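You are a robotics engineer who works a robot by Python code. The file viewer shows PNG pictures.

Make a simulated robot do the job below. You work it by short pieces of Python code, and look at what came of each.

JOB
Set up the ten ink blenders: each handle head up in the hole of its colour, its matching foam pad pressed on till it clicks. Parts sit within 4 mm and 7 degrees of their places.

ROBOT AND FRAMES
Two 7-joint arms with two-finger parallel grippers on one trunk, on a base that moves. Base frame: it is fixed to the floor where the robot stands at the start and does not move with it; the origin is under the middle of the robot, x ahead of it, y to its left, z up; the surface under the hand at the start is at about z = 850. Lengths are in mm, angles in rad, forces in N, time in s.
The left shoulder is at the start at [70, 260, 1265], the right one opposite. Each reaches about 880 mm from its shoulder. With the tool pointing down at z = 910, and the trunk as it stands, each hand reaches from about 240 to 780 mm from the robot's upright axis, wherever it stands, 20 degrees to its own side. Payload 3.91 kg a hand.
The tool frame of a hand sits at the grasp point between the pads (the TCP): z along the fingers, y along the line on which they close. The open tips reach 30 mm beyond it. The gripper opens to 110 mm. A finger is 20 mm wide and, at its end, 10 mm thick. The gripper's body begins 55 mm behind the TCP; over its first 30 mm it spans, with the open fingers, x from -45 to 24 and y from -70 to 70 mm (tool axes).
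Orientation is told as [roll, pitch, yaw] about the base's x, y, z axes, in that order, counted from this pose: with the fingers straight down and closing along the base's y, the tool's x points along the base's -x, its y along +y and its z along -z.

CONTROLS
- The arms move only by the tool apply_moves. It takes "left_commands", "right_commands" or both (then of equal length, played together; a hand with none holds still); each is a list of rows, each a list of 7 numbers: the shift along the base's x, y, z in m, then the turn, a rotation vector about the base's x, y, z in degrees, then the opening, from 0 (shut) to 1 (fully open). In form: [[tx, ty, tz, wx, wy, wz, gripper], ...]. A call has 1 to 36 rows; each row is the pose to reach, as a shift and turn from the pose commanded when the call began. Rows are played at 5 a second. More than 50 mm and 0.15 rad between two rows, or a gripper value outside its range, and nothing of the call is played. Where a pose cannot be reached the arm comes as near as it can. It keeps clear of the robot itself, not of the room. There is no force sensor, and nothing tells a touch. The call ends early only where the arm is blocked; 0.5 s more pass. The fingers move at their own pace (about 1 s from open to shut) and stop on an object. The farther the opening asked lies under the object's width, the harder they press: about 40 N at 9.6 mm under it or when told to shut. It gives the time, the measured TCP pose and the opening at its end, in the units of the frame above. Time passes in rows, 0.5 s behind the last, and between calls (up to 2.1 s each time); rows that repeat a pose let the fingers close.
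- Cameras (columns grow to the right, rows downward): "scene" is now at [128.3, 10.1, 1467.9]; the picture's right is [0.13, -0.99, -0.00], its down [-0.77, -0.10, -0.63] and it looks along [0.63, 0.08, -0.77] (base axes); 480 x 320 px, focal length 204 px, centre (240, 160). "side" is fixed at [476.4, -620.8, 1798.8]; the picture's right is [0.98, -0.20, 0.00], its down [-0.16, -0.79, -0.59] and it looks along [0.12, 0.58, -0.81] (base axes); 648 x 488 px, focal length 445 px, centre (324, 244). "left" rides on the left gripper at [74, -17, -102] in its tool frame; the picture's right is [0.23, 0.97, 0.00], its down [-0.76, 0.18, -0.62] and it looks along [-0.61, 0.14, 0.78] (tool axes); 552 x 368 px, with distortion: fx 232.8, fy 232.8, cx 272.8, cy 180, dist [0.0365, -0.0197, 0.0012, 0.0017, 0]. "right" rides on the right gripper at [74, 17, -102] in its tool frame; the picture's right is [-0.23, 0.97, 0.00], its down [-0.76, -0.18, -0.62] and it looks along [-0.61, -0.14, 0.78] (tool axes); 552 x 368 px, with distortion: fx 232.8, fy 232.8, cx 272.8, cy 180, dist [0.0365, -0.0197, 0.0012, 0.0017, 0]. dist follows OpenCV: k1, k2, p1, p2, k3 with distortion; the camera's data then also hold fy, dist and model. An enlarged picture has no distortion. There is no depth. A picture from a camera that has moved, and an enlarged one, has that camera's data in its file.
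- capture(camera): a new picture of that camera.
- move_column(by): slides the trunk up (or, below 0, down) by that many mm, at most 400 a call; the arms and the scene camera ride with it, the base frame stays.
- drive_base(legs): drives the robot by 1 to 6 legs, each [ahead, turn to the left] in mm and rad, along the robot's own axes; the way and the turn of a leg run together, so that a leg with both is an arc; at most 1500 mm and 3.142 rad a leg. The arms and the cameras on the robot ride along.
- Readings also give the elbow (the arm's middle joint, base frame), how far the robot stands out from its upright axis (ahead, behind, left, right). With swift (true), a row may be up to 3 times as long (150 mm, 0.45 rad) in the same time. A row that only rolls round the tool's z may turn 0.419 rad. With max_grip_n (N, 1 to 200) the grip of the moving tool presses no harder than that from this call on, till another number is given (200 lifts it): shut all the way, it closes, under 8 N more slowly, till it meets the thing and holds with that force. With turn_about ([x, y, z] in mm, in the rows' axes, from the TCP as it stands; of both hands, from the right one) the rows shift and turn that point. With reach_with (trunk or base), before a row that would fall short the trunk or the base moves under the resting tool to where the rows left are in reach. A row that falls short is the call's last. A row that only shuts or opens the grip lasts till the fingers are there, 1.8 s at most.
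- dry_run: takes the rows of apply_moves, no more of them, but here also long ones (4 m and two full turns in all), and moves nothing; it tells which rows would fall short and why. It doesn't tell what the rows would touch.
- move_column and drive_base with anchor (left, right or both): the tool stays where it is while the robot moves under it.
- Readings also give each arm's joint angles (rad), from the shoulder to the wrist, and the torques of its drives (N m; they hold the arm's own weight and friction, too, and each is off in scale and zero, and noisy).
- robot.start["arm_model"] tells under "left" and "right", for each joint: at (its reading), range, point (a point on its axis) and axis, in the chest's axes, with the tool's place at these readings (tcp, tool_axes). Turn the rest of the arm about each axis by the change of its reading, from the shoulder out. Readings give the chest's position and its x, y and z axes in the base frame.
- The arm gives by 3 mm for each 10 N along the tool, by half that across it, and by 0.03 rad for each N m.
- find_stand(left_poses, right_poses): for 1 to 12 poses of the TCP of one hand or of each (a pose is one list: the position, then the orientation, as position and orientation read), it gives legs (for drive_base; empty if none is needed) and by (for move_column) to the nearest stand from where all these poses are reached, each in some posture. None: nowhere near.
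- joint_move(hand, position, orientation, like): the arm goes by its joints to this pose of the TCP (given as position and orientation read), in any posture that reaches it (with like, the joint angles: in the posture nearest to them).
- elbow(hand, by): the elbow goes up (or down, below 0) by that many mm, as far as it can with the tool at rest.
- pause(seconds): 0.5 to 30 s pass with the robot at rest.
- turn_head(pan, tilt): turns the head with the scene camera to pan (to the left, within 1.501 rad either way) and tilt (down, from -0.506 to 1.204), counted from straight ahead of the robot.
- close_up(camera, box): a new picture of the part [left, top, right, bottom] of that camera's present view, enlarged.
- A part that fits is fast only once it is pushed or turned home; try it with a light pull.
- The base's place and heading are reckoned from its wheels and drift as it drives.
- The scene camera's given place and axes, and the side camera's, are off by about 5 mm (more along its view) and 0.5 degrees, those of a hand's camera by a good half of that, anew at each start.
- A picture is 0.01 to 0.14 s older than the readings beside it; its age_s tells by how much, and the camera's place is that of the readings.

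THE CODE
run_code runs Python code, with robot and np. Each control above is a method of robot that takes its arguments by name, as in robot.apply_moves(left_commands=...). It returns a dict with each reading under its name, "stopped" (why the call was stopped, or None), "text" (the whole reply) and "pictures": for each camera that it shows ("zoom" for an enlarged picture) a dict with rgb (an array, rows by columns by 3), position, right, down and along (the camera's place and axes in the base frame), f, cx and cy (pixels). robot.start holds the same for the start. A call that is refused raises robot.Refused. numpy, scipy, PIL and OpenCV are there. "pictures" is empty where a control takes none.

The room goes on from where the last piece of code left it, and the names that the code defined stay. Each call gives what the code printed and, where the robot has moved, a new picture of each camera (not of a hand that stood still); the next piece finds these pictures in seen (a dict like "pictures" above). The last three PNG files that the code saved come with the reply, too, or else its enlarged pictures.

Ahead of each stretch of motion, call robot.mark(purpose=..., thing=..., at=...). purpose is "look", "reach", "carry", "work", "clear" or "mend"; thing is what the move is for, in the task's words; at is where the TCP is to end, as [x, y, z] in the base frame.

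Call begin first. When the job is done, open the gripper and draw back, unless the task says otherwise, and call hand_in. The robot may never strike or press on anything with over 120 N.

Request:
begin()

```text
The code runs in /workdir/runs/start0.
time_s: 0.0
left_position: [598.7, 158.3, 1126.5]
left_orientation: [0.001, 0.002, 0.0]
left_grip_width: 110.3
left_joint angles: [1.962, 0.241, -1.887, 1.316, -1.459, 0.422, 2.609]
left_joint torques: [23.54, 1.18, 8.47, -3.9, -0.02, 0.25, 0.11]
left_elbow: [419.4, 321.4, 1399.1]
right_position: [486.8, -304.5, 1135.7]
right_orientation: [0.0, 0.001, 0.001]
right_grip_width: 110.2
right_joint angles: [2.107, 0.73, -1.906, 1.944, -1.459, 0.379, 2.74]
right_joint torques: [20.83, -2.32, 8.1, -2.78, 0.14, -0.09, 0.15]
right_elbow: [334.3, -487.3, 1412.0]
trunk travel left (down, up): [-775.0, 165.0]
robot x, y, heading: [-0.4, 1.8, -0.001]
stands out: [650.0, 284.0, 400.0, 565.0]
chest position: [-0.3, 0.5, 1265.0]
chest axes: [[1.0, 0.0, -0.0002], [0.0, 1.0, 0.0001], [0.0002, -0.0001, 1.0]]
head pan, tilt: [0.131, 0.883]
at 0 s; pictures: scene, right, left, side
```

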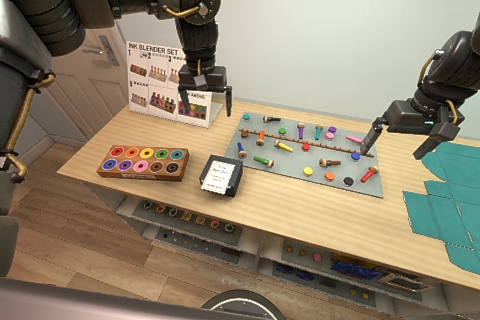

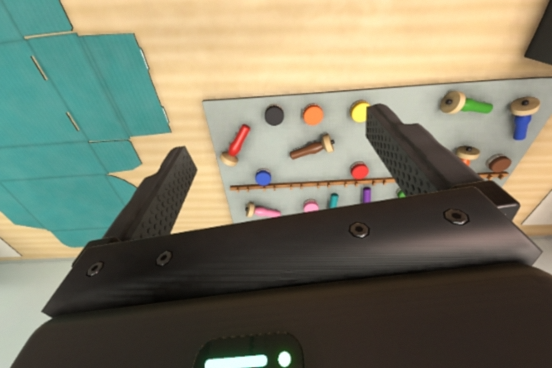

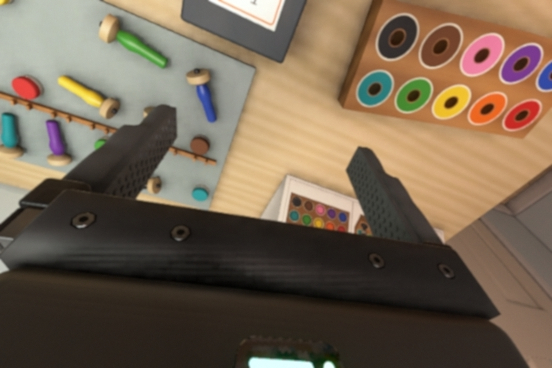

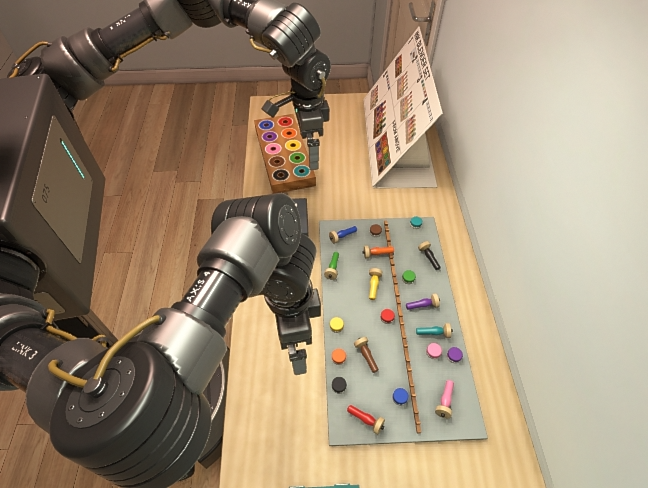

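```python
from PIL import Image
print(robot.start.keys())
for k,v in robot.start['pictures'].items(): print(k,{a:b for a,b in v.items() if a!='rgb'})
print(robot.start['arm_model'])
def save(p,name,scale=1):
    im=Image.fromarray(np.asarray(p['rgb'] if isinstance(p,dict) else p).astype(np.uint8))
    if scale!=1: im=im.resize((int(im.width*scale),int(im.height*scale)),Image.LANCZOS)
    im.save(name)
r=robot.close_up(camera='scene',box=[115,35,225,135]); z1=r['pictures']['zoom']; print({a:b for a,b in z1.items() if a!='rgb'}, z1['rgb'].shape)
r=robot.close_up(camera='scene',box=[185,145,265,205]); z2=r['pictures']['zoom']
r=robot.close_up(camera='side',box=[300,205,500,455]); z3=r['pictures']['zoom']
save(z1,'a.png');save(z2,'b.png');save(z3,'c.png')
```

```text
dict_keys(['stopped', 'text', 'time_s', 'left_position', 'left_orientation', 'left_grip_width', 'left_joint angles', 'left_joint torques', 'left_elbow', 'right_position', 'right_orientation', 'right_grip_width', 'right_joint angles', 'right_joint torques', 'right_elbow', 'trunk travel left (down, up)', 'robot x, y, heading', 'stands out', 'chest position', 'chest axes', 'head pan, tilt', 'pictures', 'arm_model'])
scene {'position': array([ 128.3,   10.1, 1467.9]), 'right': array([ 1.309e-01, -9.914e-01, -1.000e-04]), 'down': array([-0.7665, -0.1011, -0.6343]), 'along': array([ 0.6288,  0.0831, -0.7731]), 'f': 204.0, 'cx': 240.0, 'cy': 160.0, 'age_s': 0.118}
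right {'position': array([ 413.6, -286.8, 1237.9]), 'right': array([ 2.279e-01,  9.737e-01, -3.000e-04]), 'down': array([ 0.7617, -0.1781,  0.623 ]), 'along': array([ 0.6065, -0.1422, -0.7823]), 'f': 232.8, 'cx': 272.8, 'cy': 180.0, 'fy': 232.8, 'dist': array([ 0.0365, -0.0197,  0.0012,  0.0017,  0.    ]), 'model': 'radial', 'age_s': 0.104}
left {'position': array([ 523. ,  140.6, 1229.8]), 'right': array([-2.275e-01,  9.738e-01, -4.000e-04]), 'down': array([0.7624, 0.1784, 0.622 ]), 'along': array([ 0.6058,  0.1412, -0.783 ]), 'f': 232.8, 'cx': 272.8, 'cy': 180.0, 'fy': 232.8, 'dist': array([ 0.0365, -0.0197,  0.0012,  0.0017,  0.    ]), 'model': 'radial', 'age_s': 0.137}
side {'position': array([ 476.4, -620.8, 1798.8]), 'right': array([ 0.9801, -0.1984,  0.    ]), 'down': array([-0.1598, -0.7892, -0.593 ]), 'along': array([ 0.1176,  0.5812, -0.8052]), 'f': 445.2, 'cx': 324.0, 'cy': 244.0, 'age_s': 0.119}
{'left': {'at': [1.9614, 0.24016, -1.88635, 1.31545, -1.45997, 0.42202, 2.60909], 'range': [[-1.15192, 2.96706], [-0.40143, 2.56563], [-2.56563, 2.56563], [0.03491, 2.51327], [-1.46608, 1.46608], [-2.00713, 2.00713], [-3.00197, 3.00197]], 'point': [[69.7, 187.9, 0.1], [69.7, 260.3, 0.1], [171.7, 287.3, 42.1], [419.7, 321.6, 133.9], [570.2, 142.6, 123.1], [597.5, 158.7, 52.4], [597.5, 158.6, -2.6]], 'axis': [[0.0, -1.0, 0.0001], [-0.381, 0.0001, 0.9246], [-0.8981, -0.2378, -0.37], [0.2939, 0.3014, -0.9071], [-0.7863, -0.4633, -0.4088], [-0.5076, 0.8616, -0.0002], [0.0007, 0.0006, 1.0]], 'slides': [False, False, False, False, False, False, False], 'tcp': [597.4, 158.5, -137.6], 'tool_axes': [[-1.0, 0.0001, 0.0007], [0.0001, 1.0, -0.0006], [-0.0007, -0.0006, -1.0]]}, 'right': {'at': [2.10714, 0.7292, -1.90642, 1.9436, -1.45997, 0.37821, 2.73982], 'range': [[-1.15192, 2.96706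], [-0.40143, 2.56563], [-2.56563, 2.56563], [0.03491, 2.51327], [-1.46608, 1.46608], [-2.00713, 2.00713], [-3.00197, 3.00197]], 'point': [[69.7, -187.7, 0.1], [69.7, -260.0, 0.1], [142.5, -335.7, 43.4], [334.3, -490.3, 145.5], [459.9, -293.1, 133.1], [486.2, -304.3, 61.0], [486.2, -304.3, 6.0]], 'axis': [[0.0, -1.0, 0.0001], [0.5111, -0.0001, -0.8595], [0.6409, -0.6662, 0.3812], [-0.294, 0.2457, 0.9237], [0.8552, -0.3641, 0.369], [0.3918, 0.9201, -0.0002], [-0.0003, -0.0001, -1.0]], 'slides': [False, False, False, False, False, False, False], 'tcp': [486.1, -304.4, -129.0], 'tool_axes': [[-1.0, 0.0008, 0.0003], [0.0008, 1.0, -0.0001], [-0.0003, -0.0001, -1.0]]}}
{'position': array([ 128.3,   10.1, 1467.9]), 'right': array([ 1.309e-01, -9.914e-01, -1.000e-04]), 'down': array([-0.7665, -0.1011, -0.6343]), 'along': array([ 0.6288,  0.0831, -0.7731]), 'f': 652.8, 'cx': 464.0, 'cy': 400.0, 'age_s': 0.118} (320, 480, 3)
at 0 s; pictures: a.png, b.png, c.png
```

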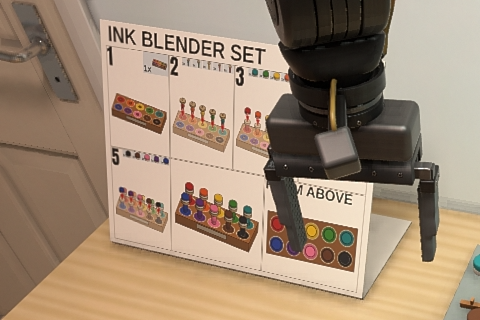

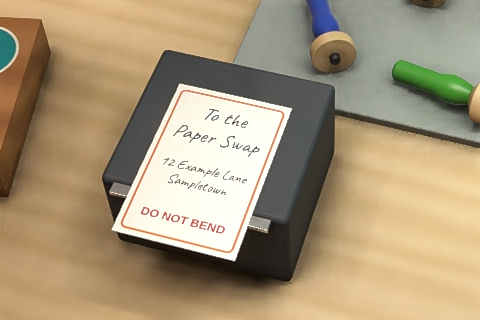

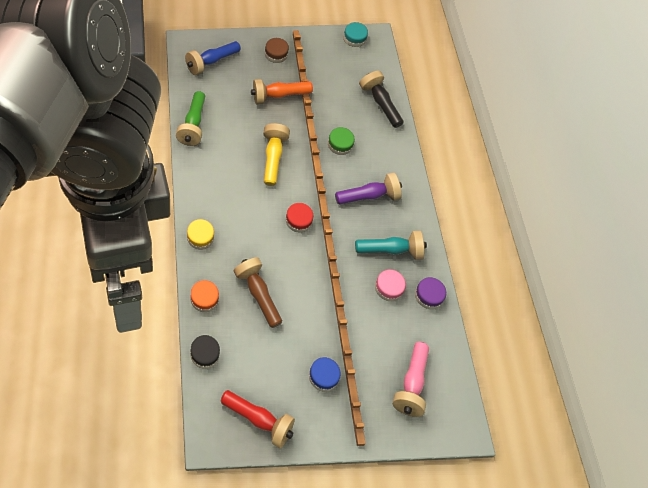

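```python
Z={}
def cu(cam,box,name=None,scale=1):
    r=robot.close_up(camera=cam,box=box); z=r['pictures']['zoom']
    if name: save(z,name+'.png',scale); Z[name]=z
    return z
cu('scene',[125,40,185,90],'a',2);cu('scene',[125,80,210,130],'b',2);cu('side',[355,20,450,190],'c',2)
```

```text
at 0 s; pictures: a.png, b.png, c.png
```

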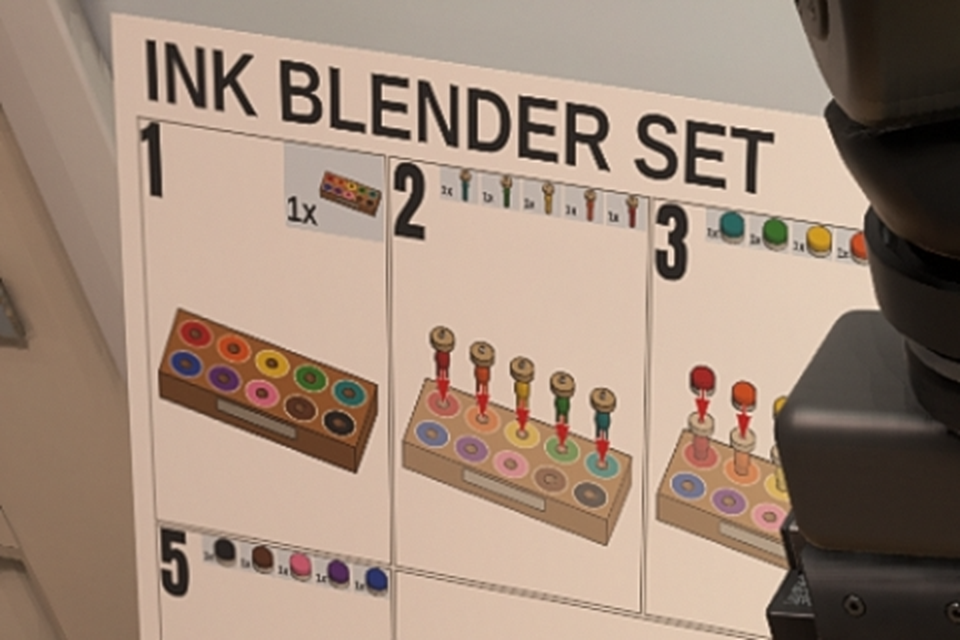

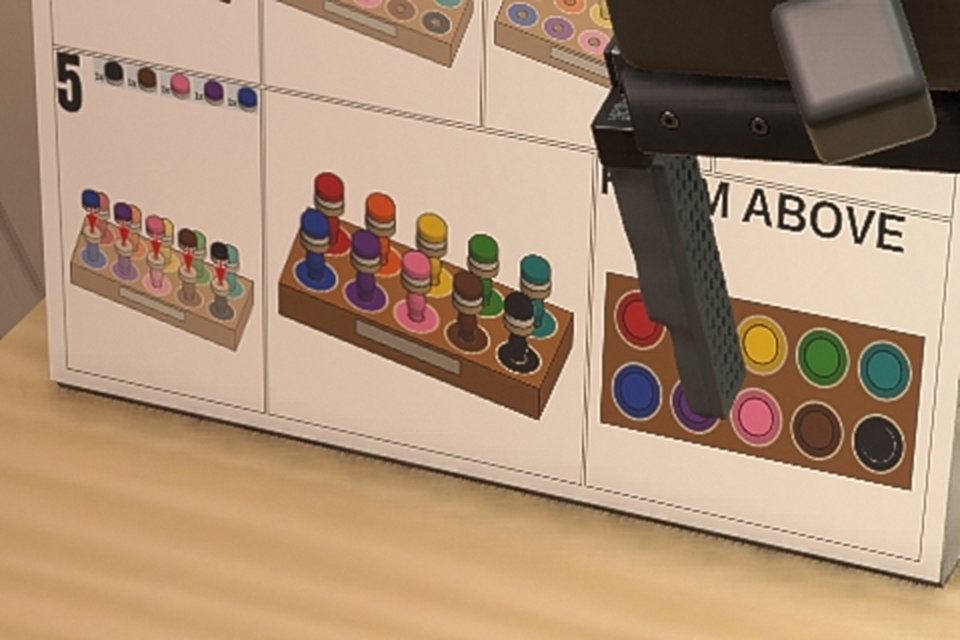

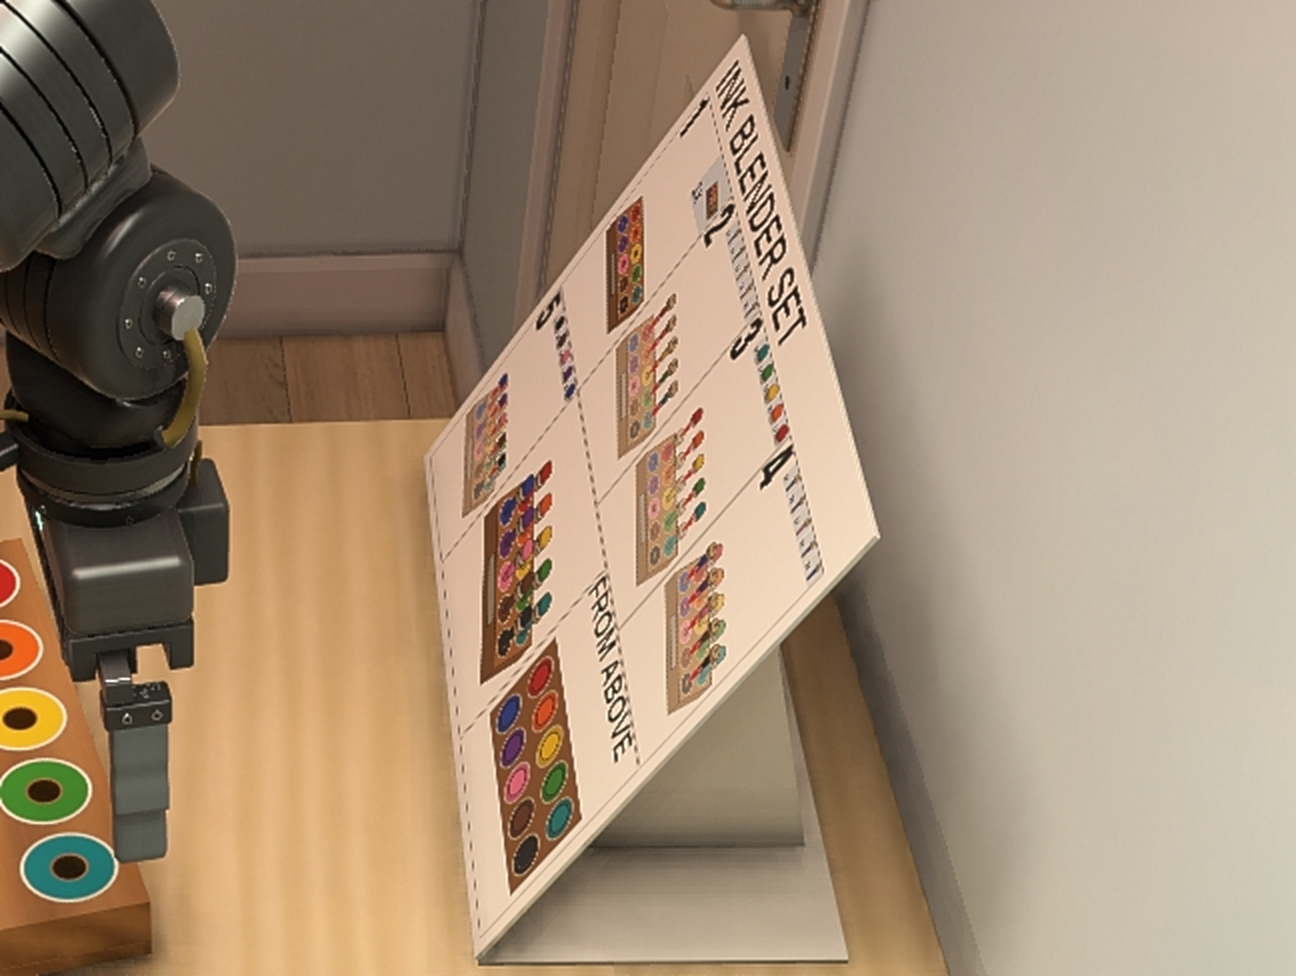

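```python
cu('side',[315,212,423,293],'s1',1.5);cu('side',[325,330,433,440],'s2',1.5);cu('side',[385,285,493,425],'s3',1.5)
```

```text
at 0 s; pictures: s1.png, s2.png, s3.png
```

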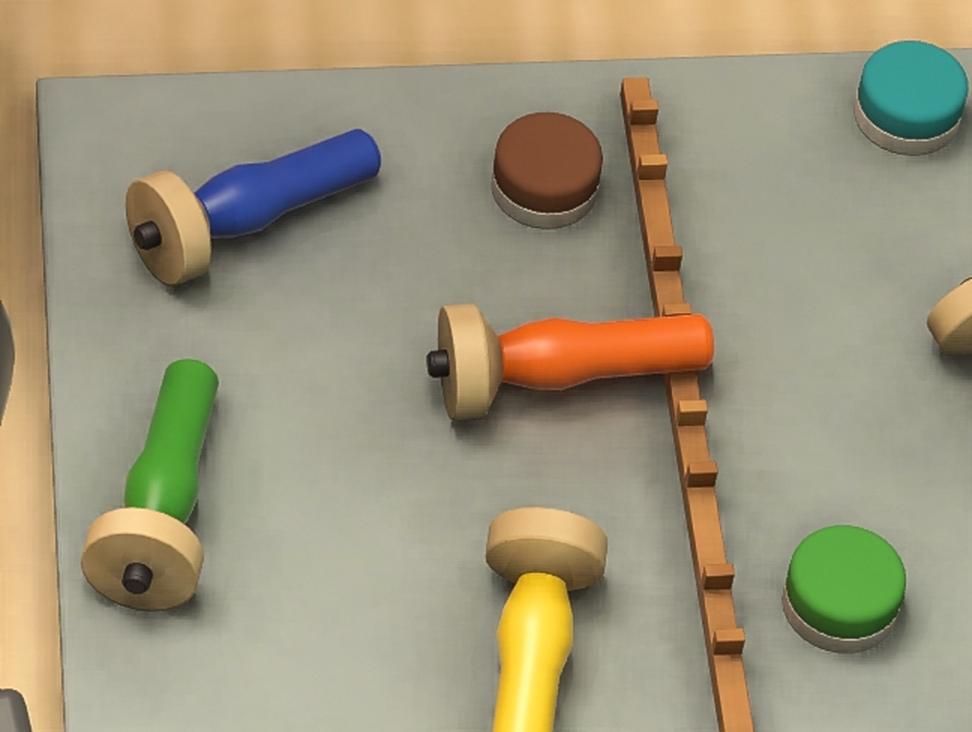

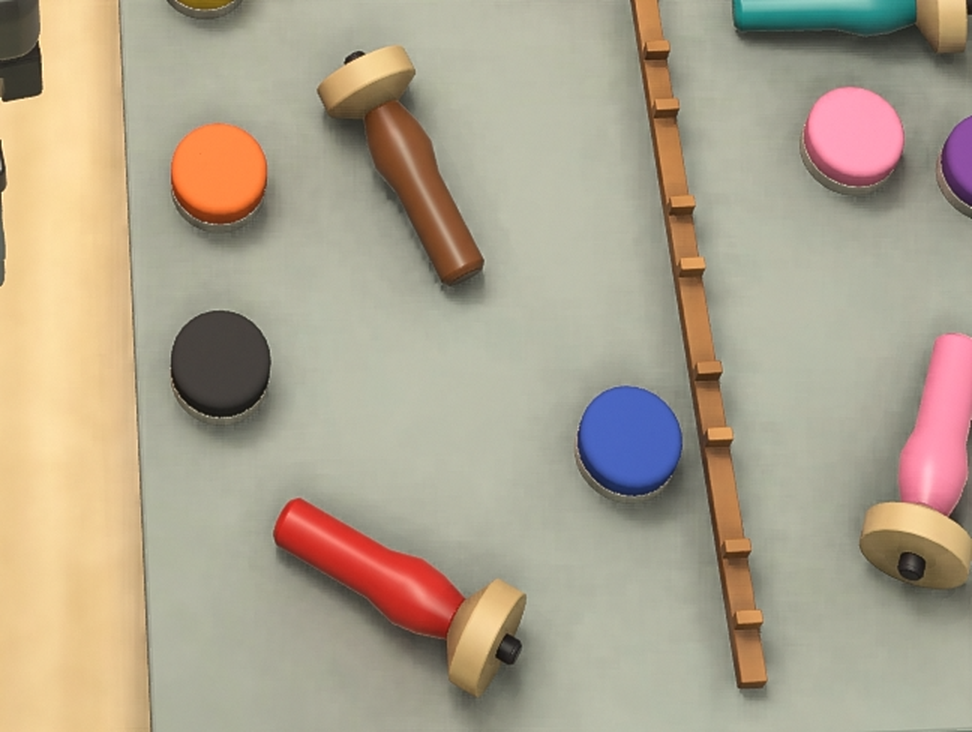

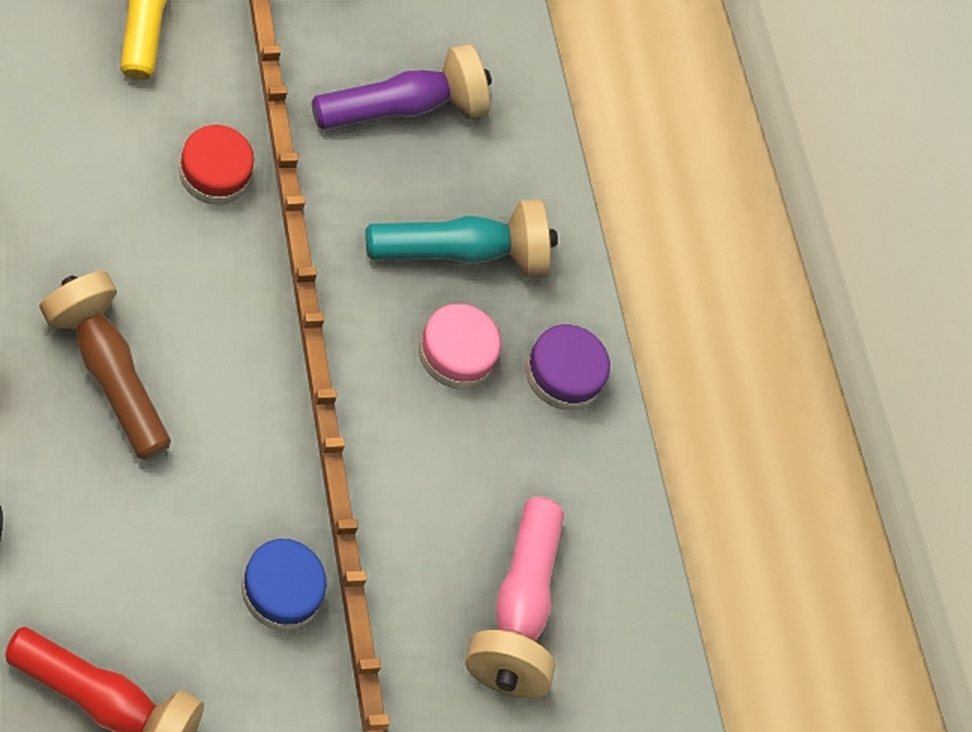

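```python
cu('left',[330,0,552,150],'l1',2);cu('left',[85,5,235,130],'l2',2);cu('scene',[90,135,200,195],'l3',2)
```

```text
at 0 s; pictures: l1.png, l2.png, l3.png
```

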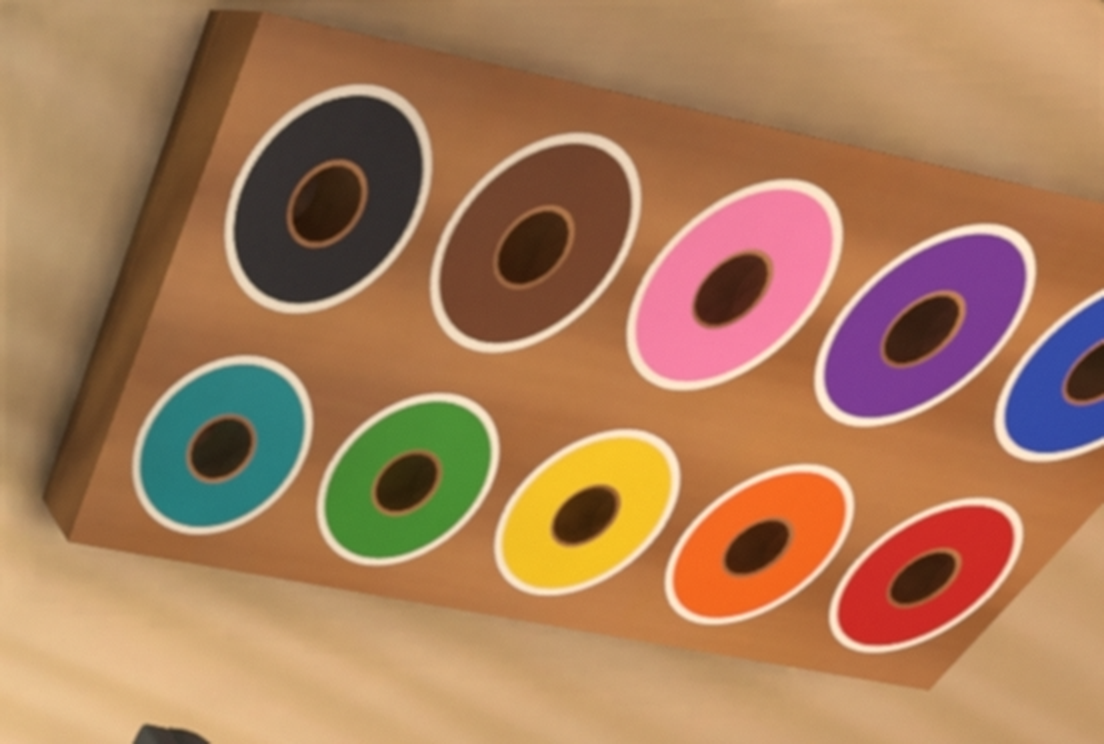

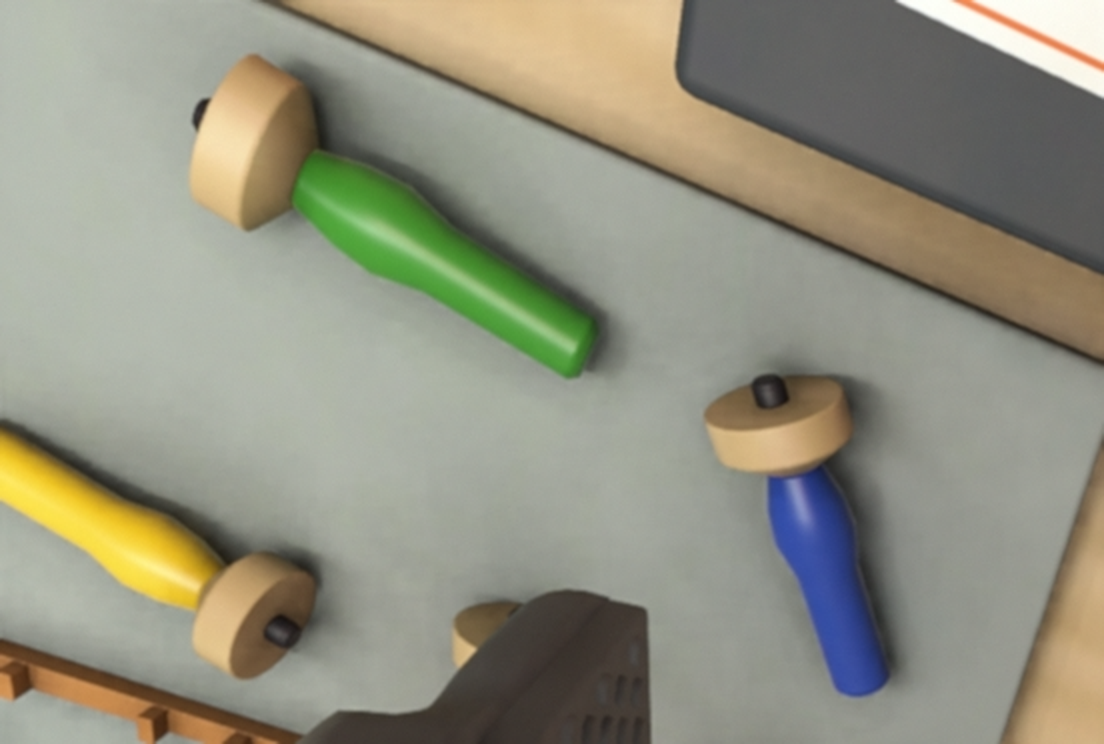

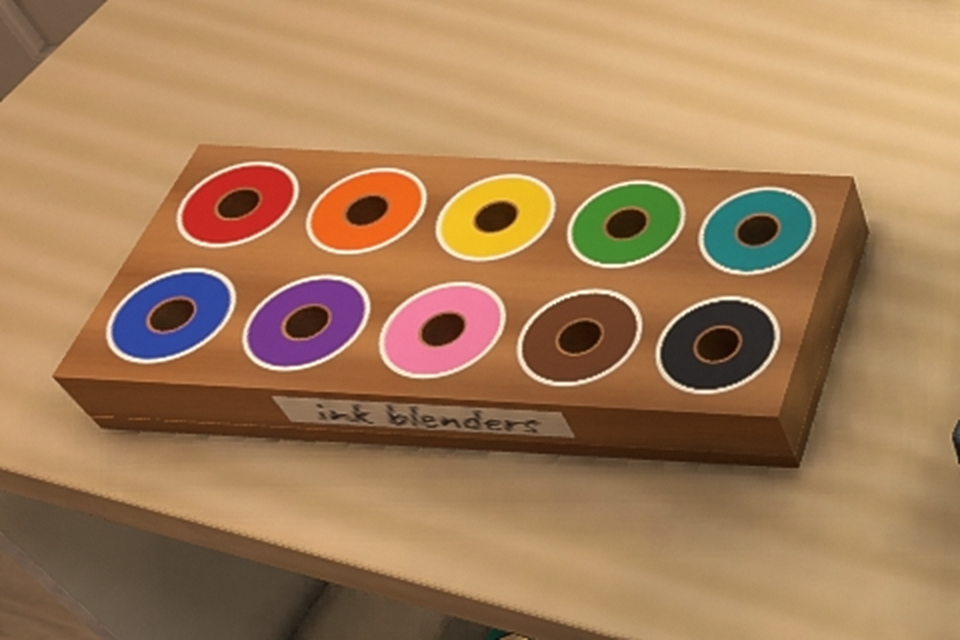

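```python
import cv2, pickle
from scipy.spatial.transform import Rotation as Rot
from scipy.optimize import least_squares
np.set_printoptions(precision=2,suppress=True,linewidth=160)
def camR(p):
    M=np.array([p['right'],p['down'],p['along']]).T
    U,_,Vt=np.linalg.svd(M); return U@Vt
def proj(p,X):
    X=np.atleast_2d(X).astype(float); c=(X-p['position'])@camR(p)
    x=c[:,0]/c[:,2]; y=c[:,1]/c[:,2]
    if 'dist' in p and p['dist'] is not None:
        k1,k2,p1,p2,k3=p['dist']; r2=x*x+y*y; g=1+k1*r2+k2*r2*r2
        x,y=x*g+2*p1*x*y+p2*(r2+2*x*x), y*g+p1*(r2+2*y*y)+2*p2*x*y
    return np.c_[p['f']*x+p['cx'],p['f']*y+p['cy']]
def norm_uv(p,uv):
    uv=np.atleast_2d(uv).astype(float)
    n=np.c_[(uv[:,0]-p['cx'])/p['f'],(uv[:,1]-p['cy'])/p['f']]
    if 'dist' in p and p['dist'] is not None:
        n=cv2.undistortPoints(n.reshape(-1,1,2),np.eye(3),np.array(p['dist'])).reshape(-1,2)
    return n
def ray(p,uv):
    n=norm_uv(p,uv); d=np.c_[n,np.ones(len(n))]@camR(p).T
    return d/np.linalg.norm(d,axis=1)[:,None]
def onz(p,uv,z):
    d=ray(p,uv); return p['position']+d*((z-p['position'][2])/d[:,2])[:,None]
def tri(obs):
    A=np.zeros((3,3));b=np.zeros(3)
    for p,uv in obs:
        d=ray(p,uv)[0]; M=np.eye(3)-np.outer(d,d); A+=M; b+=M@p['position']
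    X=np.linalg.solve(A,b)
    return X,[float(np.linalg.norm(np.cross(ray(p,uv)[0],X-p['position']))) for p,uv in obs]
P0=robot.start['pictures']
cu('side',[245,110,329,198],'hs')
hl=Z['l1'];hc=Z['l3'];hs=Z['hs']
HL=dict(black=(327,203),brown=(534,246),pink=(733,289),purple=(923,329),teal=(222,447),green=(407,482),yellow=(586,515),orange=(757,547),red=(924,578))
HC=dict(red=(238,203),orange=(367,210),yellow=(496,216),green=(626,223),teal=(758,229),blue=(171,314),purple=(307,322),pink=(443,329),brown=(579,336),black=(717,344))
for c in HL: print(c,*tri([(hl,np.array(HL[c])/2),(hc,np.array(HC[c])/2)]))
cu('scene',[228,105,310,180],'m1',2);cu('scene',[300,118,390,198],'m2',2)
```

```text
black [530.85 303.52 890.03] [2.68399912969636, 2.6839991296964]
brown [527.48 361.6  889.61] [2.1248880147551135, 2.1248880147553253]
pink [524.27 419.77 889.02] [1.1956107939655227, 1.1956107939655618]
purple [520.78 477.69 888.78] [0.6904805955296008, 0.6904805955298313]
teal [593.26 307.52 889.35] [2.6400388475401813, 2.6400388475402545]
green [590.72 367.01 887.03] [2.066806131325612, 2.0668061313253636]
yellow [587.21 425.1  887.17] [1.385069013966217, 1.3850690139661996]
orange [583.85 483.31 886.68] [0.7975217719767533, 0.7975217719770001]
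red [580.16 541.07 887.32] [0.34695632403390364, 0.34695632403392124]
at 0 s; pictures: hs.png, m1.png, m2.png
```

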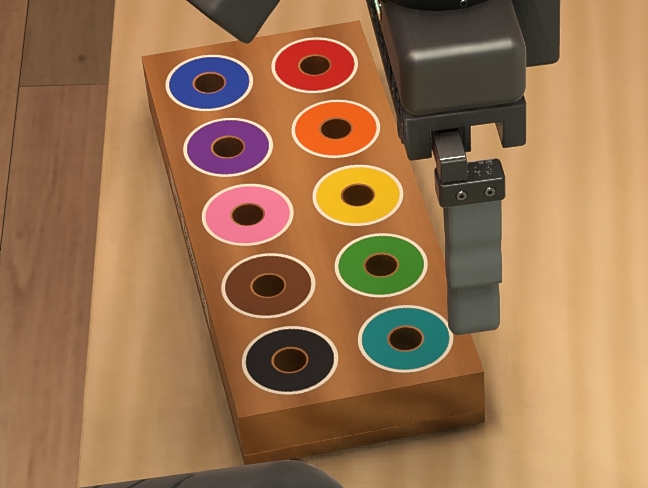

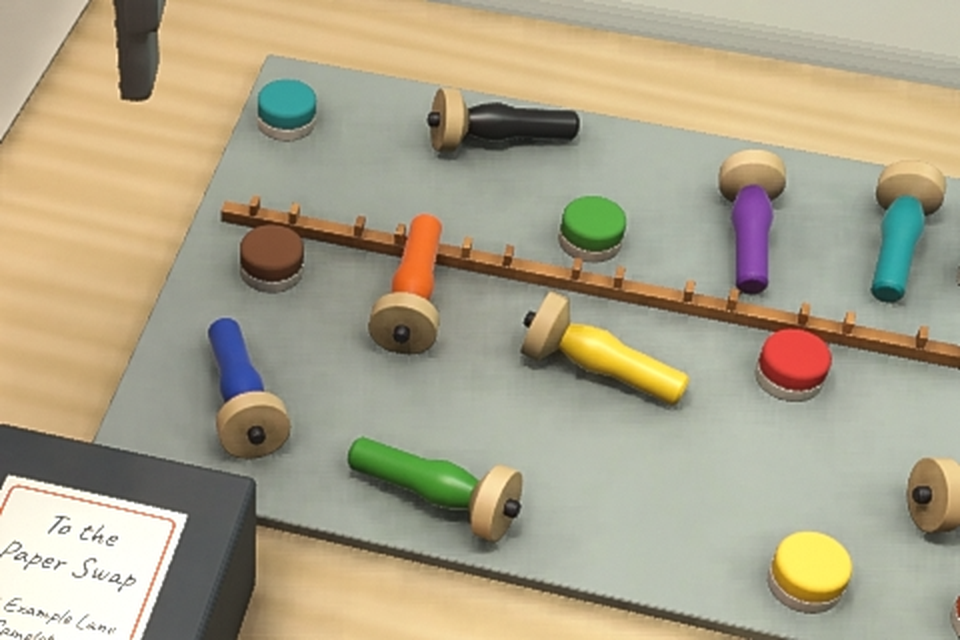

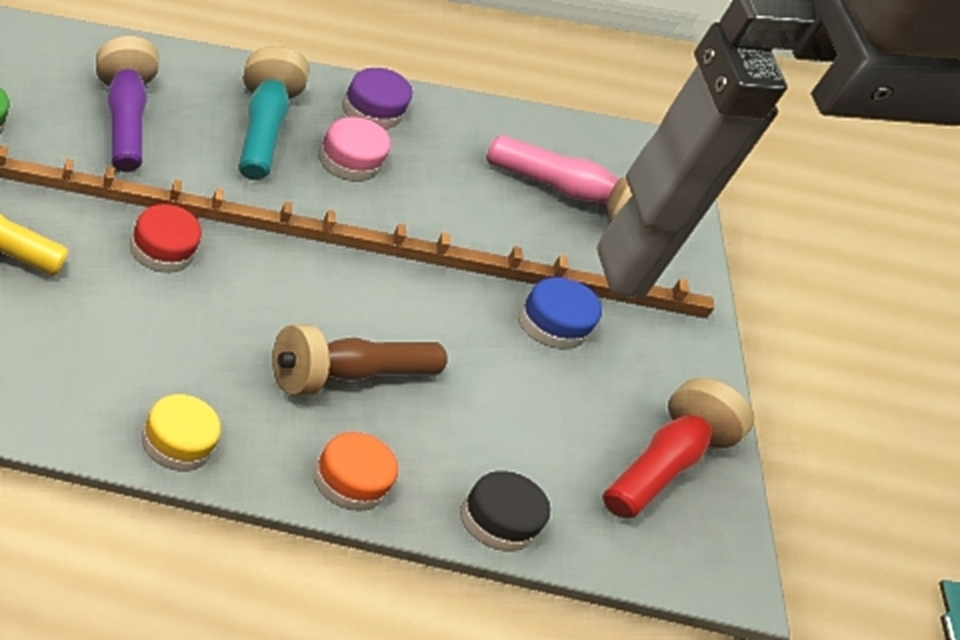

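```python
from scipy.ndimage import map_coordinates, gaussian_filter
from PIL import ImageDraw
PS=dict(teal=(356,31),brown=(277,47),green=(342,139),red=(300,214),yellow=(201,232),orange=(205,293),black=(205,349),pink=(391,282),purple=(432,291),blue=(325,372))
PC=dict(teal=('m1',287,96),brown=('m1',272,246),green=('m1',594,217),red=('m1',795,353),yellow=('m1',812,560),orange=('m2',359,462),black=('m2',509,502),blue=('m2',563,304),pink=('m2',357,139),purple=('m2',380,88))
pad0={}
for c in PS:
    X,e=tri([(z3,PS[c]),(Z[PC[c][0]],np.array(PC[c][1:])/2)]); pad0[c]=X; print(c,X,np.round(e,1))
HS=dict(blue=(209,83),red=(315,65),purple=(228,147),orange=(336,128),pink=(248,214),yellow=(358,195),brown=(268,285),green=(381,265),black=(290,360),teal=(405,338))
hole0={}
for c in HS:
    X,e=tri([(hs,HS[c]),(hc,np.array(HC[c])/2)]); hole0[c]=X; print(c,X,np.round(e,1))
cu('right',[210,90,390,225],'r1',2);cu('right',[420,75,552,200],'r2',2);cu('left',[0,60,140,180],'l4',2)
```

```text
teal [872.73  77.77 870.83] [2.2 2.2]
brown [758.47  72.77 869.14] [1.6 1.6]
green [800.01 -86.01 869.17] [2.2 2.2]
red [ 717.26 -178.69  870.84] [1.1 1.1]
yellow [ 597.08 -177.63  869.14] [1. 1.]
orange [ 584.53 -252.87  869.89] [0.1 0.1]
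black [ 570.82 -314.7   870.22] [0.2 0.2]
pink [ 793.74 -281.63  871.54] [1.1 1.1]
purple [ 835.9  -300.21  870.95] [1.8 1.8]
blue [ 690.74 -363.61  870.75] [1. 1.]
blue [524.01 544.61 878.5 ] [0.9 0.9]
red [586.29 548.19 878.78] [0.9 0.9]
purple [527.5  485.98 878.88] [0.5 0.5]
orange [589.56 489.47 879.46] [0.6 0.6]
pink [531.11 427.58 879.5 ] [0.4 0.4]
yellow [592.92 430.94 880.06] [0.9 0.9]
brown [534.28 369.2  880.25] [0.6 0.6]
green [596.19 372.66 880.41] [0.8 0.8]
black [537.83 311.04 880.18] [0.6 0.6]
teal [599.25 313.62 881.91] [0.8 0.8]
at 0 s; pictures: r1.png, r2.png, l4.png
```

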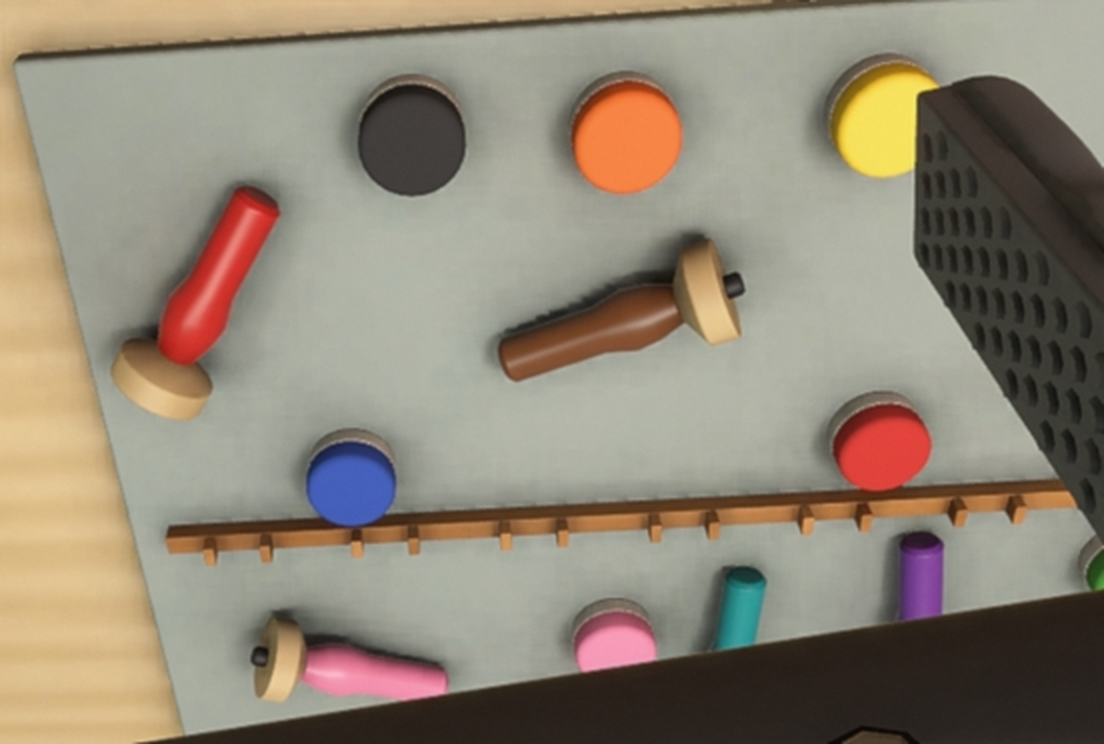

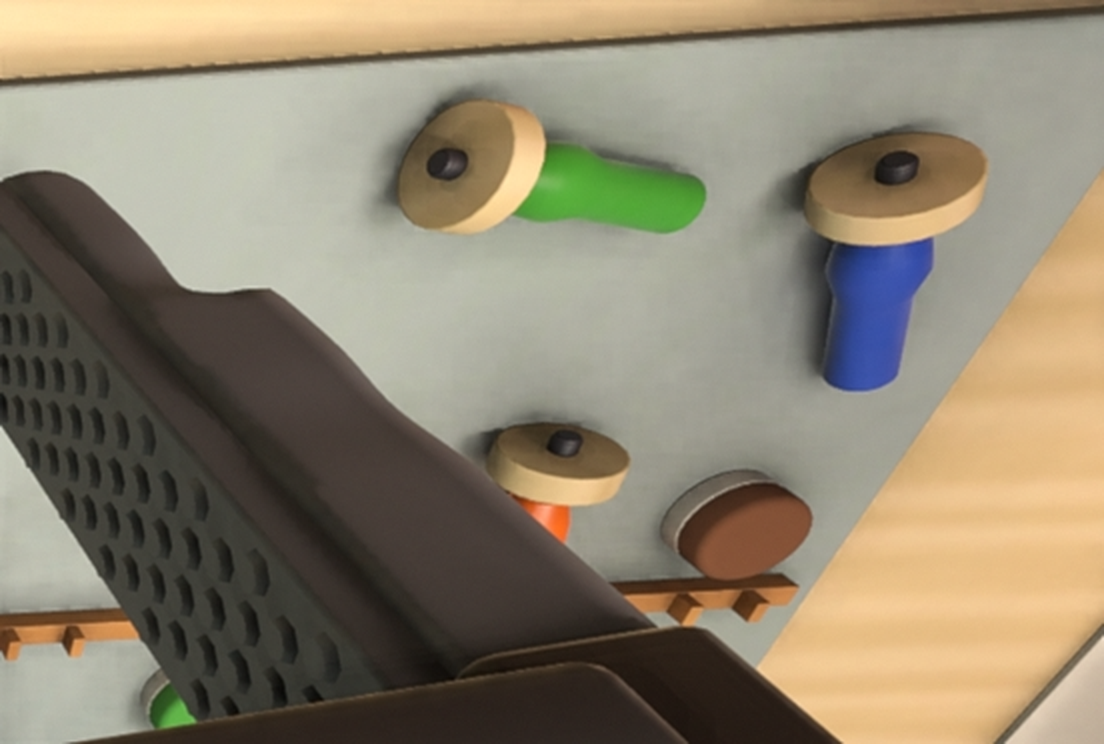

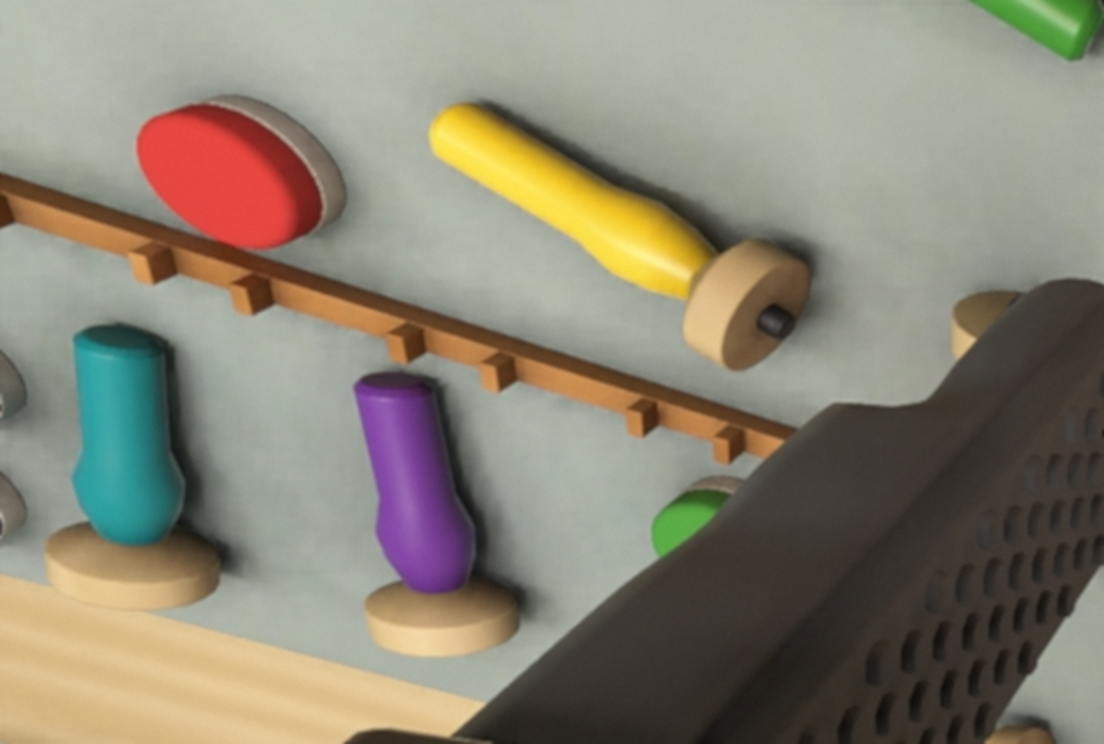

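```python
def unit(v):
    v=np.asarray(v,float); return v/np.linalg.norm(v,axis=-1,keepdims=True)
CAL={k:np.zeros(6) for k in ['scene','side','left','right']}
def mkview(z,cam):
    v=dict(z); v['cam']=cam; v['R0']=camR(z); v['p0']=np.array(z['position'],float)
    v['img']=gaussian_filter(np.asarray(z['rgb'],float),(0.7,0.7,0)); return v
def vpose(v,cal=None):
    c=(cal or CAL)[v['cam']]
    R=v['R0']@Rot.from_rotvec(c[3:]*1e-3).as_matrix(); p=v['p0']+v['R0']@c[:3]
    return R,p
def vproj(v,X,cal=None):
    R,p=vpose(v,cal); c=(np.atleast_2d(X)-p)@R
    x=c[:,0]/c[:,2]; y=c[:,1]/c[:,2]
    if v.get('dist') is not None:
        k1,k2,p1,p2,k3=v['dist']; r2=x*x+y*y; g=1+k1*r2+k2*r2*r2
        x,y=x*g+2*p1*x*y+p2*(r2+2*x*x), y*g+p1*(r2+2*y*y)+2*p2*x*y
    return np.c_[v['f']*x+v['cx'],v['f']*y+v['cy']]
def vray(v,uv):
    R,p=vpose(v); n=norm_uv(v,uv); return p,unit(np.c_[n,np.ones(len(n))]@R.T)
def vtri(obs):
    A=np.zeros((3,3));b=np.zeros(3);L=[]
    for v,uv in obs:
        p,d=vray(v,uv); d=d[0]; M=np.eye(3)-np.outer(d,d); A+=M; b+=M@p; L.append((p,d))
    X=np.linalg.solve(A,b); return X,np.array([np.linalg.norm(np.cross(d,X-p)) for p,d in L])
def vonz(v,uv,z):
    p,d=vray(v,uv); return p+d*((z-p[2])/d[:,2])[:,None]
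V={k:mkview(Z[k],c) for k,c in dict(s1='side',s2='side',s3='side',hs='side',l1='left',l2='left',l4='left',l3='scene',m1='scene',m2='scene',r1='right',r2='right').items()}
V['z3']=mkview(z3,'side')
# point bundle first
pts={}
def add(n,vn,uv,sc=1): pts.setdefault(n,[]).append((V[vn],np.array(uv)/sc))
for c in HL: add('h'+c,'l1',HL[c],2)
for c in HC: add('h'+c,'l3',HC[c],2)
for c in HS: add('h'+c,'hs',HS[c])
for c in PS: add('p'+c,'z3',PS[c]); add('p'+c,PC[c][0],PC[c][1:],2)
add('pblack','r1',(412,141),2);add('porange','r1',(627,138),2);add('pblue','r1',(351,486),2);add('pred','r1',(882,452),2);add('pbrown','r2',(748,535),2);add('pred','l4',(217,182),2)
add('sgreen','r2',(442,165),2);add('sblue','r2',(898,163),2);add('sorange','r2',(566,439),2)
add('sgreen','m1',(514,509),2);add('sblue','m1',(256,437),2);add('sorange','m1',(401,335),2);add('syellow','m1',(527,319),2)
add('sgreen','s1',(136,580),1.5);add('sblue','s1',(141,238),1.5);add('sorange','s1',(430,364),1.5)
add('sblue','l2',(769,385),2);add('syellow','l2',(288,635),2)
add('mat1','s1',(37,79),1.5);add('mat2','z3',(186,467));add('mat2','r1',(16,61),2);add('mat1','l2',(1104,364),2)
add('hc1','l1',(262,13),2);add('hc1','l3',(779,417),2);add('hc1','hs',(238,418))
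add('hc2','l1',(70,541),2);add('hc2','l3',(853,177),2);add('hc2','hs',(484,372))
add('hc3','l1',(930,689),2);add('hc3','l3',(199,145),2);add('hc3','hs',(359,21))
add('hb2','l1',(43,499),2);add('hb2','l3',(870,230),2);add('hb2','hs',(484,422))
add('hb1','l3',(799,467),2);add('hb1','hs',(246,464))
del pts['mat1']
names=list(pts); X0=np.array([vtri(pts[n])[0] for n in names]); cams=list(CAL)
sig={'scene':[4,4,6,7,7,7],'side':[4,4,6,7,7,7],'left':[2.5,2.5,3,4,4,4],'right':[2.5,2.5,3,4,4,4]}
def res(x):
    cal={c:x[6*i:6*i+6] for i,c in enumerate(cams)}; X=x[24:].reshape(-1,3); r=[]
    for n,Xi in zip(names,X):
        for v,uv in pts[n]: r+=list((vproj(v,Xi,cal)[0]-uv)/v['f']*np.linalg.norm(Xi-v['p0'])/0.4)
    for c in cams: r+=list(cal[c]/sig[c])
    hz=np.array([Xi[2] for n,Xi in zip(names,X) if n[0]=='h' and n[1]!='b' or n in('hblue','hblack','hbrown')]); r+=list((hz-hz.mean())/0.2)
    pz=np.array([Xi[2] for n,Xi in zip(names,X) if n[0]=='p']); r+=list((pz-pz.mean())/0.2)
    return np.array(r)
s=least_squares(res,np.r_[np.zeros(24),X0.ravel()],loss='soft_l1')
for i,c in enumerate(cams): CAL[c]=s.x[6*i:6*i+6]; print(c,CAL[c])
PT=dict(zip(names,s.x[24:].reshape(-1,3)))
for n in names: print(n,PT[n],vtri(pts[n])[1])
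```

```text
scene [ 4.86 -6.33 -1.99 -7.2   4.2   4.02]
side [-8.64 -1.77 -2.7  -1.11  2.33 -0.39]
left [-0.31 -0.61  2.14  3.29 -0.41  0.77]
right [ 0.64 -0.32 -0.05 -1.06  4.76 -4.79]
hblack [530.78 296.72 895.77] [0.24 0.34 0.1 ]
hbrown [527.37 353.65 895.8 ] [0.27 0.34 0.07]
hpink [524.21 410.53 895.8 ] [0.1  0.11 0.11]
hpurple [520.79 467.19 895.77] [0.13 0.09 0.04]
hteal [591.47 300.07 895.85] [0.1  0.06 0.07]
hgreen [588.25 357.04 895.78] [0.13 0.12 0.01]
hyellow [584.96 413.88 895.79] [0.11 0.04 0.08]
horange [581.69 470.48 895.76] [0.15 0.22 0.36]
hred [578.38 527.44 895.76] [0.06 0.08 0.09]
hblue [517.4  524.06 895.77] [0.27 0.27]
pteal [861.83  68.73 881.82] [0.09 0.09]
pbrown [748.06  63.67 881.7 ] [0.19 0.52 0.68]
pgreen [789.15 -92.59 881.68] [0.55 0.55]
pred [ 707.93 -183.98  881.8 ] [0.29 0.24 0.45 0.28]
pyellow [ 589.03 -182.29  881.71] [0.48 0.48]
porange [ 576.31 -256.66  881.73] [0.64 0.24 0.59]
pblack [ 563.   -317.66  881.73] [0.24 0.16 0.23]
ppink [ 783.74 -285.71  881.77] [0.35 0.35]
ppurple [ 825.12 -304.12  881.68] [0.05 0.05]
pblue [ 681.71 -366.32  881.72] [0.21 0.16 0.37]
sgreen [599.55 -57.05 883.88] [0.37 0.37 0.14]
sblue [625.38  57.13 883.48] [0.28 0.17 0.63 0.25]
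sorange [695.57  -2.69 883.27] [0.26 0.18 0.32]
syellow [713.85 -60.62 882.98] [0.22 0.22]
mat2 [ 519.9  -425.51  866.84] [0.06 0.06]
hc1 [499.81 261.27 895.72] [0.4  0.1  0.44]
hc2 [626.68 268.77 895.72] [0.29 0.29 0.08]
hc3 [609.19 561.95 895.7 ] [0.16 0.25 0.13]
hb2 [626.66 268.41 859.58] [0.52 0.36 0.37]
hb1 [499.89 261.6  860.11] [0.68 0.68]
at 0 s; pictures: none, as the robot has not moved
```

```python
R_DOWN=np.array([[-1,0,0],[0,1,0],[0,0,-1.]])
def rpy2R(o): return Rot.from_euler('xyz',o).as_matrix()@R_DOWN
def R2rpy(R): return Rot.from_matrix(R@R_DOWN.T).as_euler('xyz')
ST=robot.start
def tool(st,h): return np.array(st[h+'_position'],float),rpy2R(st[h+'_orientation'])
def overlay(v,polys,name,scale=2,pts_=None):
    im=Image.fromarray(np.asarray(v['rgb']).astype(np.uint8)); im=im.resize((im.width*scale,im.height*scale),Image.LANCZOS); d=ImageDraw.Draw(im)
    for X in polys:
        uv=vproj(v,X)*scale; d.line([tuple(q) for q in uv],fill=(0,255,255),width=1)
    if pts_ is not None:
        for q in np.asarray(pts_)*scale: d.ellipse([q[0]-1,q[1]-1,q[0]+1,q[1]+1],fill=(255,0,255))
    if name: im.save(name+'.png')
    return im
def fingerpolys(st,h):
    p,R=tool(st,h); w=st[h+'_grip_width']/2; out=[]
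    for s_ in (1,-1):
        out.append(p+np.array([[10,s_*w,-20],[10,s_*w,30],[-10,s_*w,30],[-10,s_*w,-20]])@R.T)
        out.append(p+np.array([[10,s_*w,30],[10,s_*(w+10),30],[-10,s_*(w+10),30],[-10,s_*w,30]])@R.T)
    return out
for k in CAL: CAL[k]=np.zeros(6)
V['f1']=mkview(cu('scene',[170,65,250,125]),'scene'); V['f2']=mkview(cu('side',[260,300,368,381]),'side'); V['f3']=mkview(cu('left',[110,80,430,250]),'left')
overlay(V['f1'],fingerpolys(ST,'left'),'a');overlay(V['f2'],fingerpolys(ST,'right'),'b');overlay(V['f3'],fingerpolys(ST,'left'),'c')
```

```text
at 0 s; pictures: a.png, b.png, c.png
```

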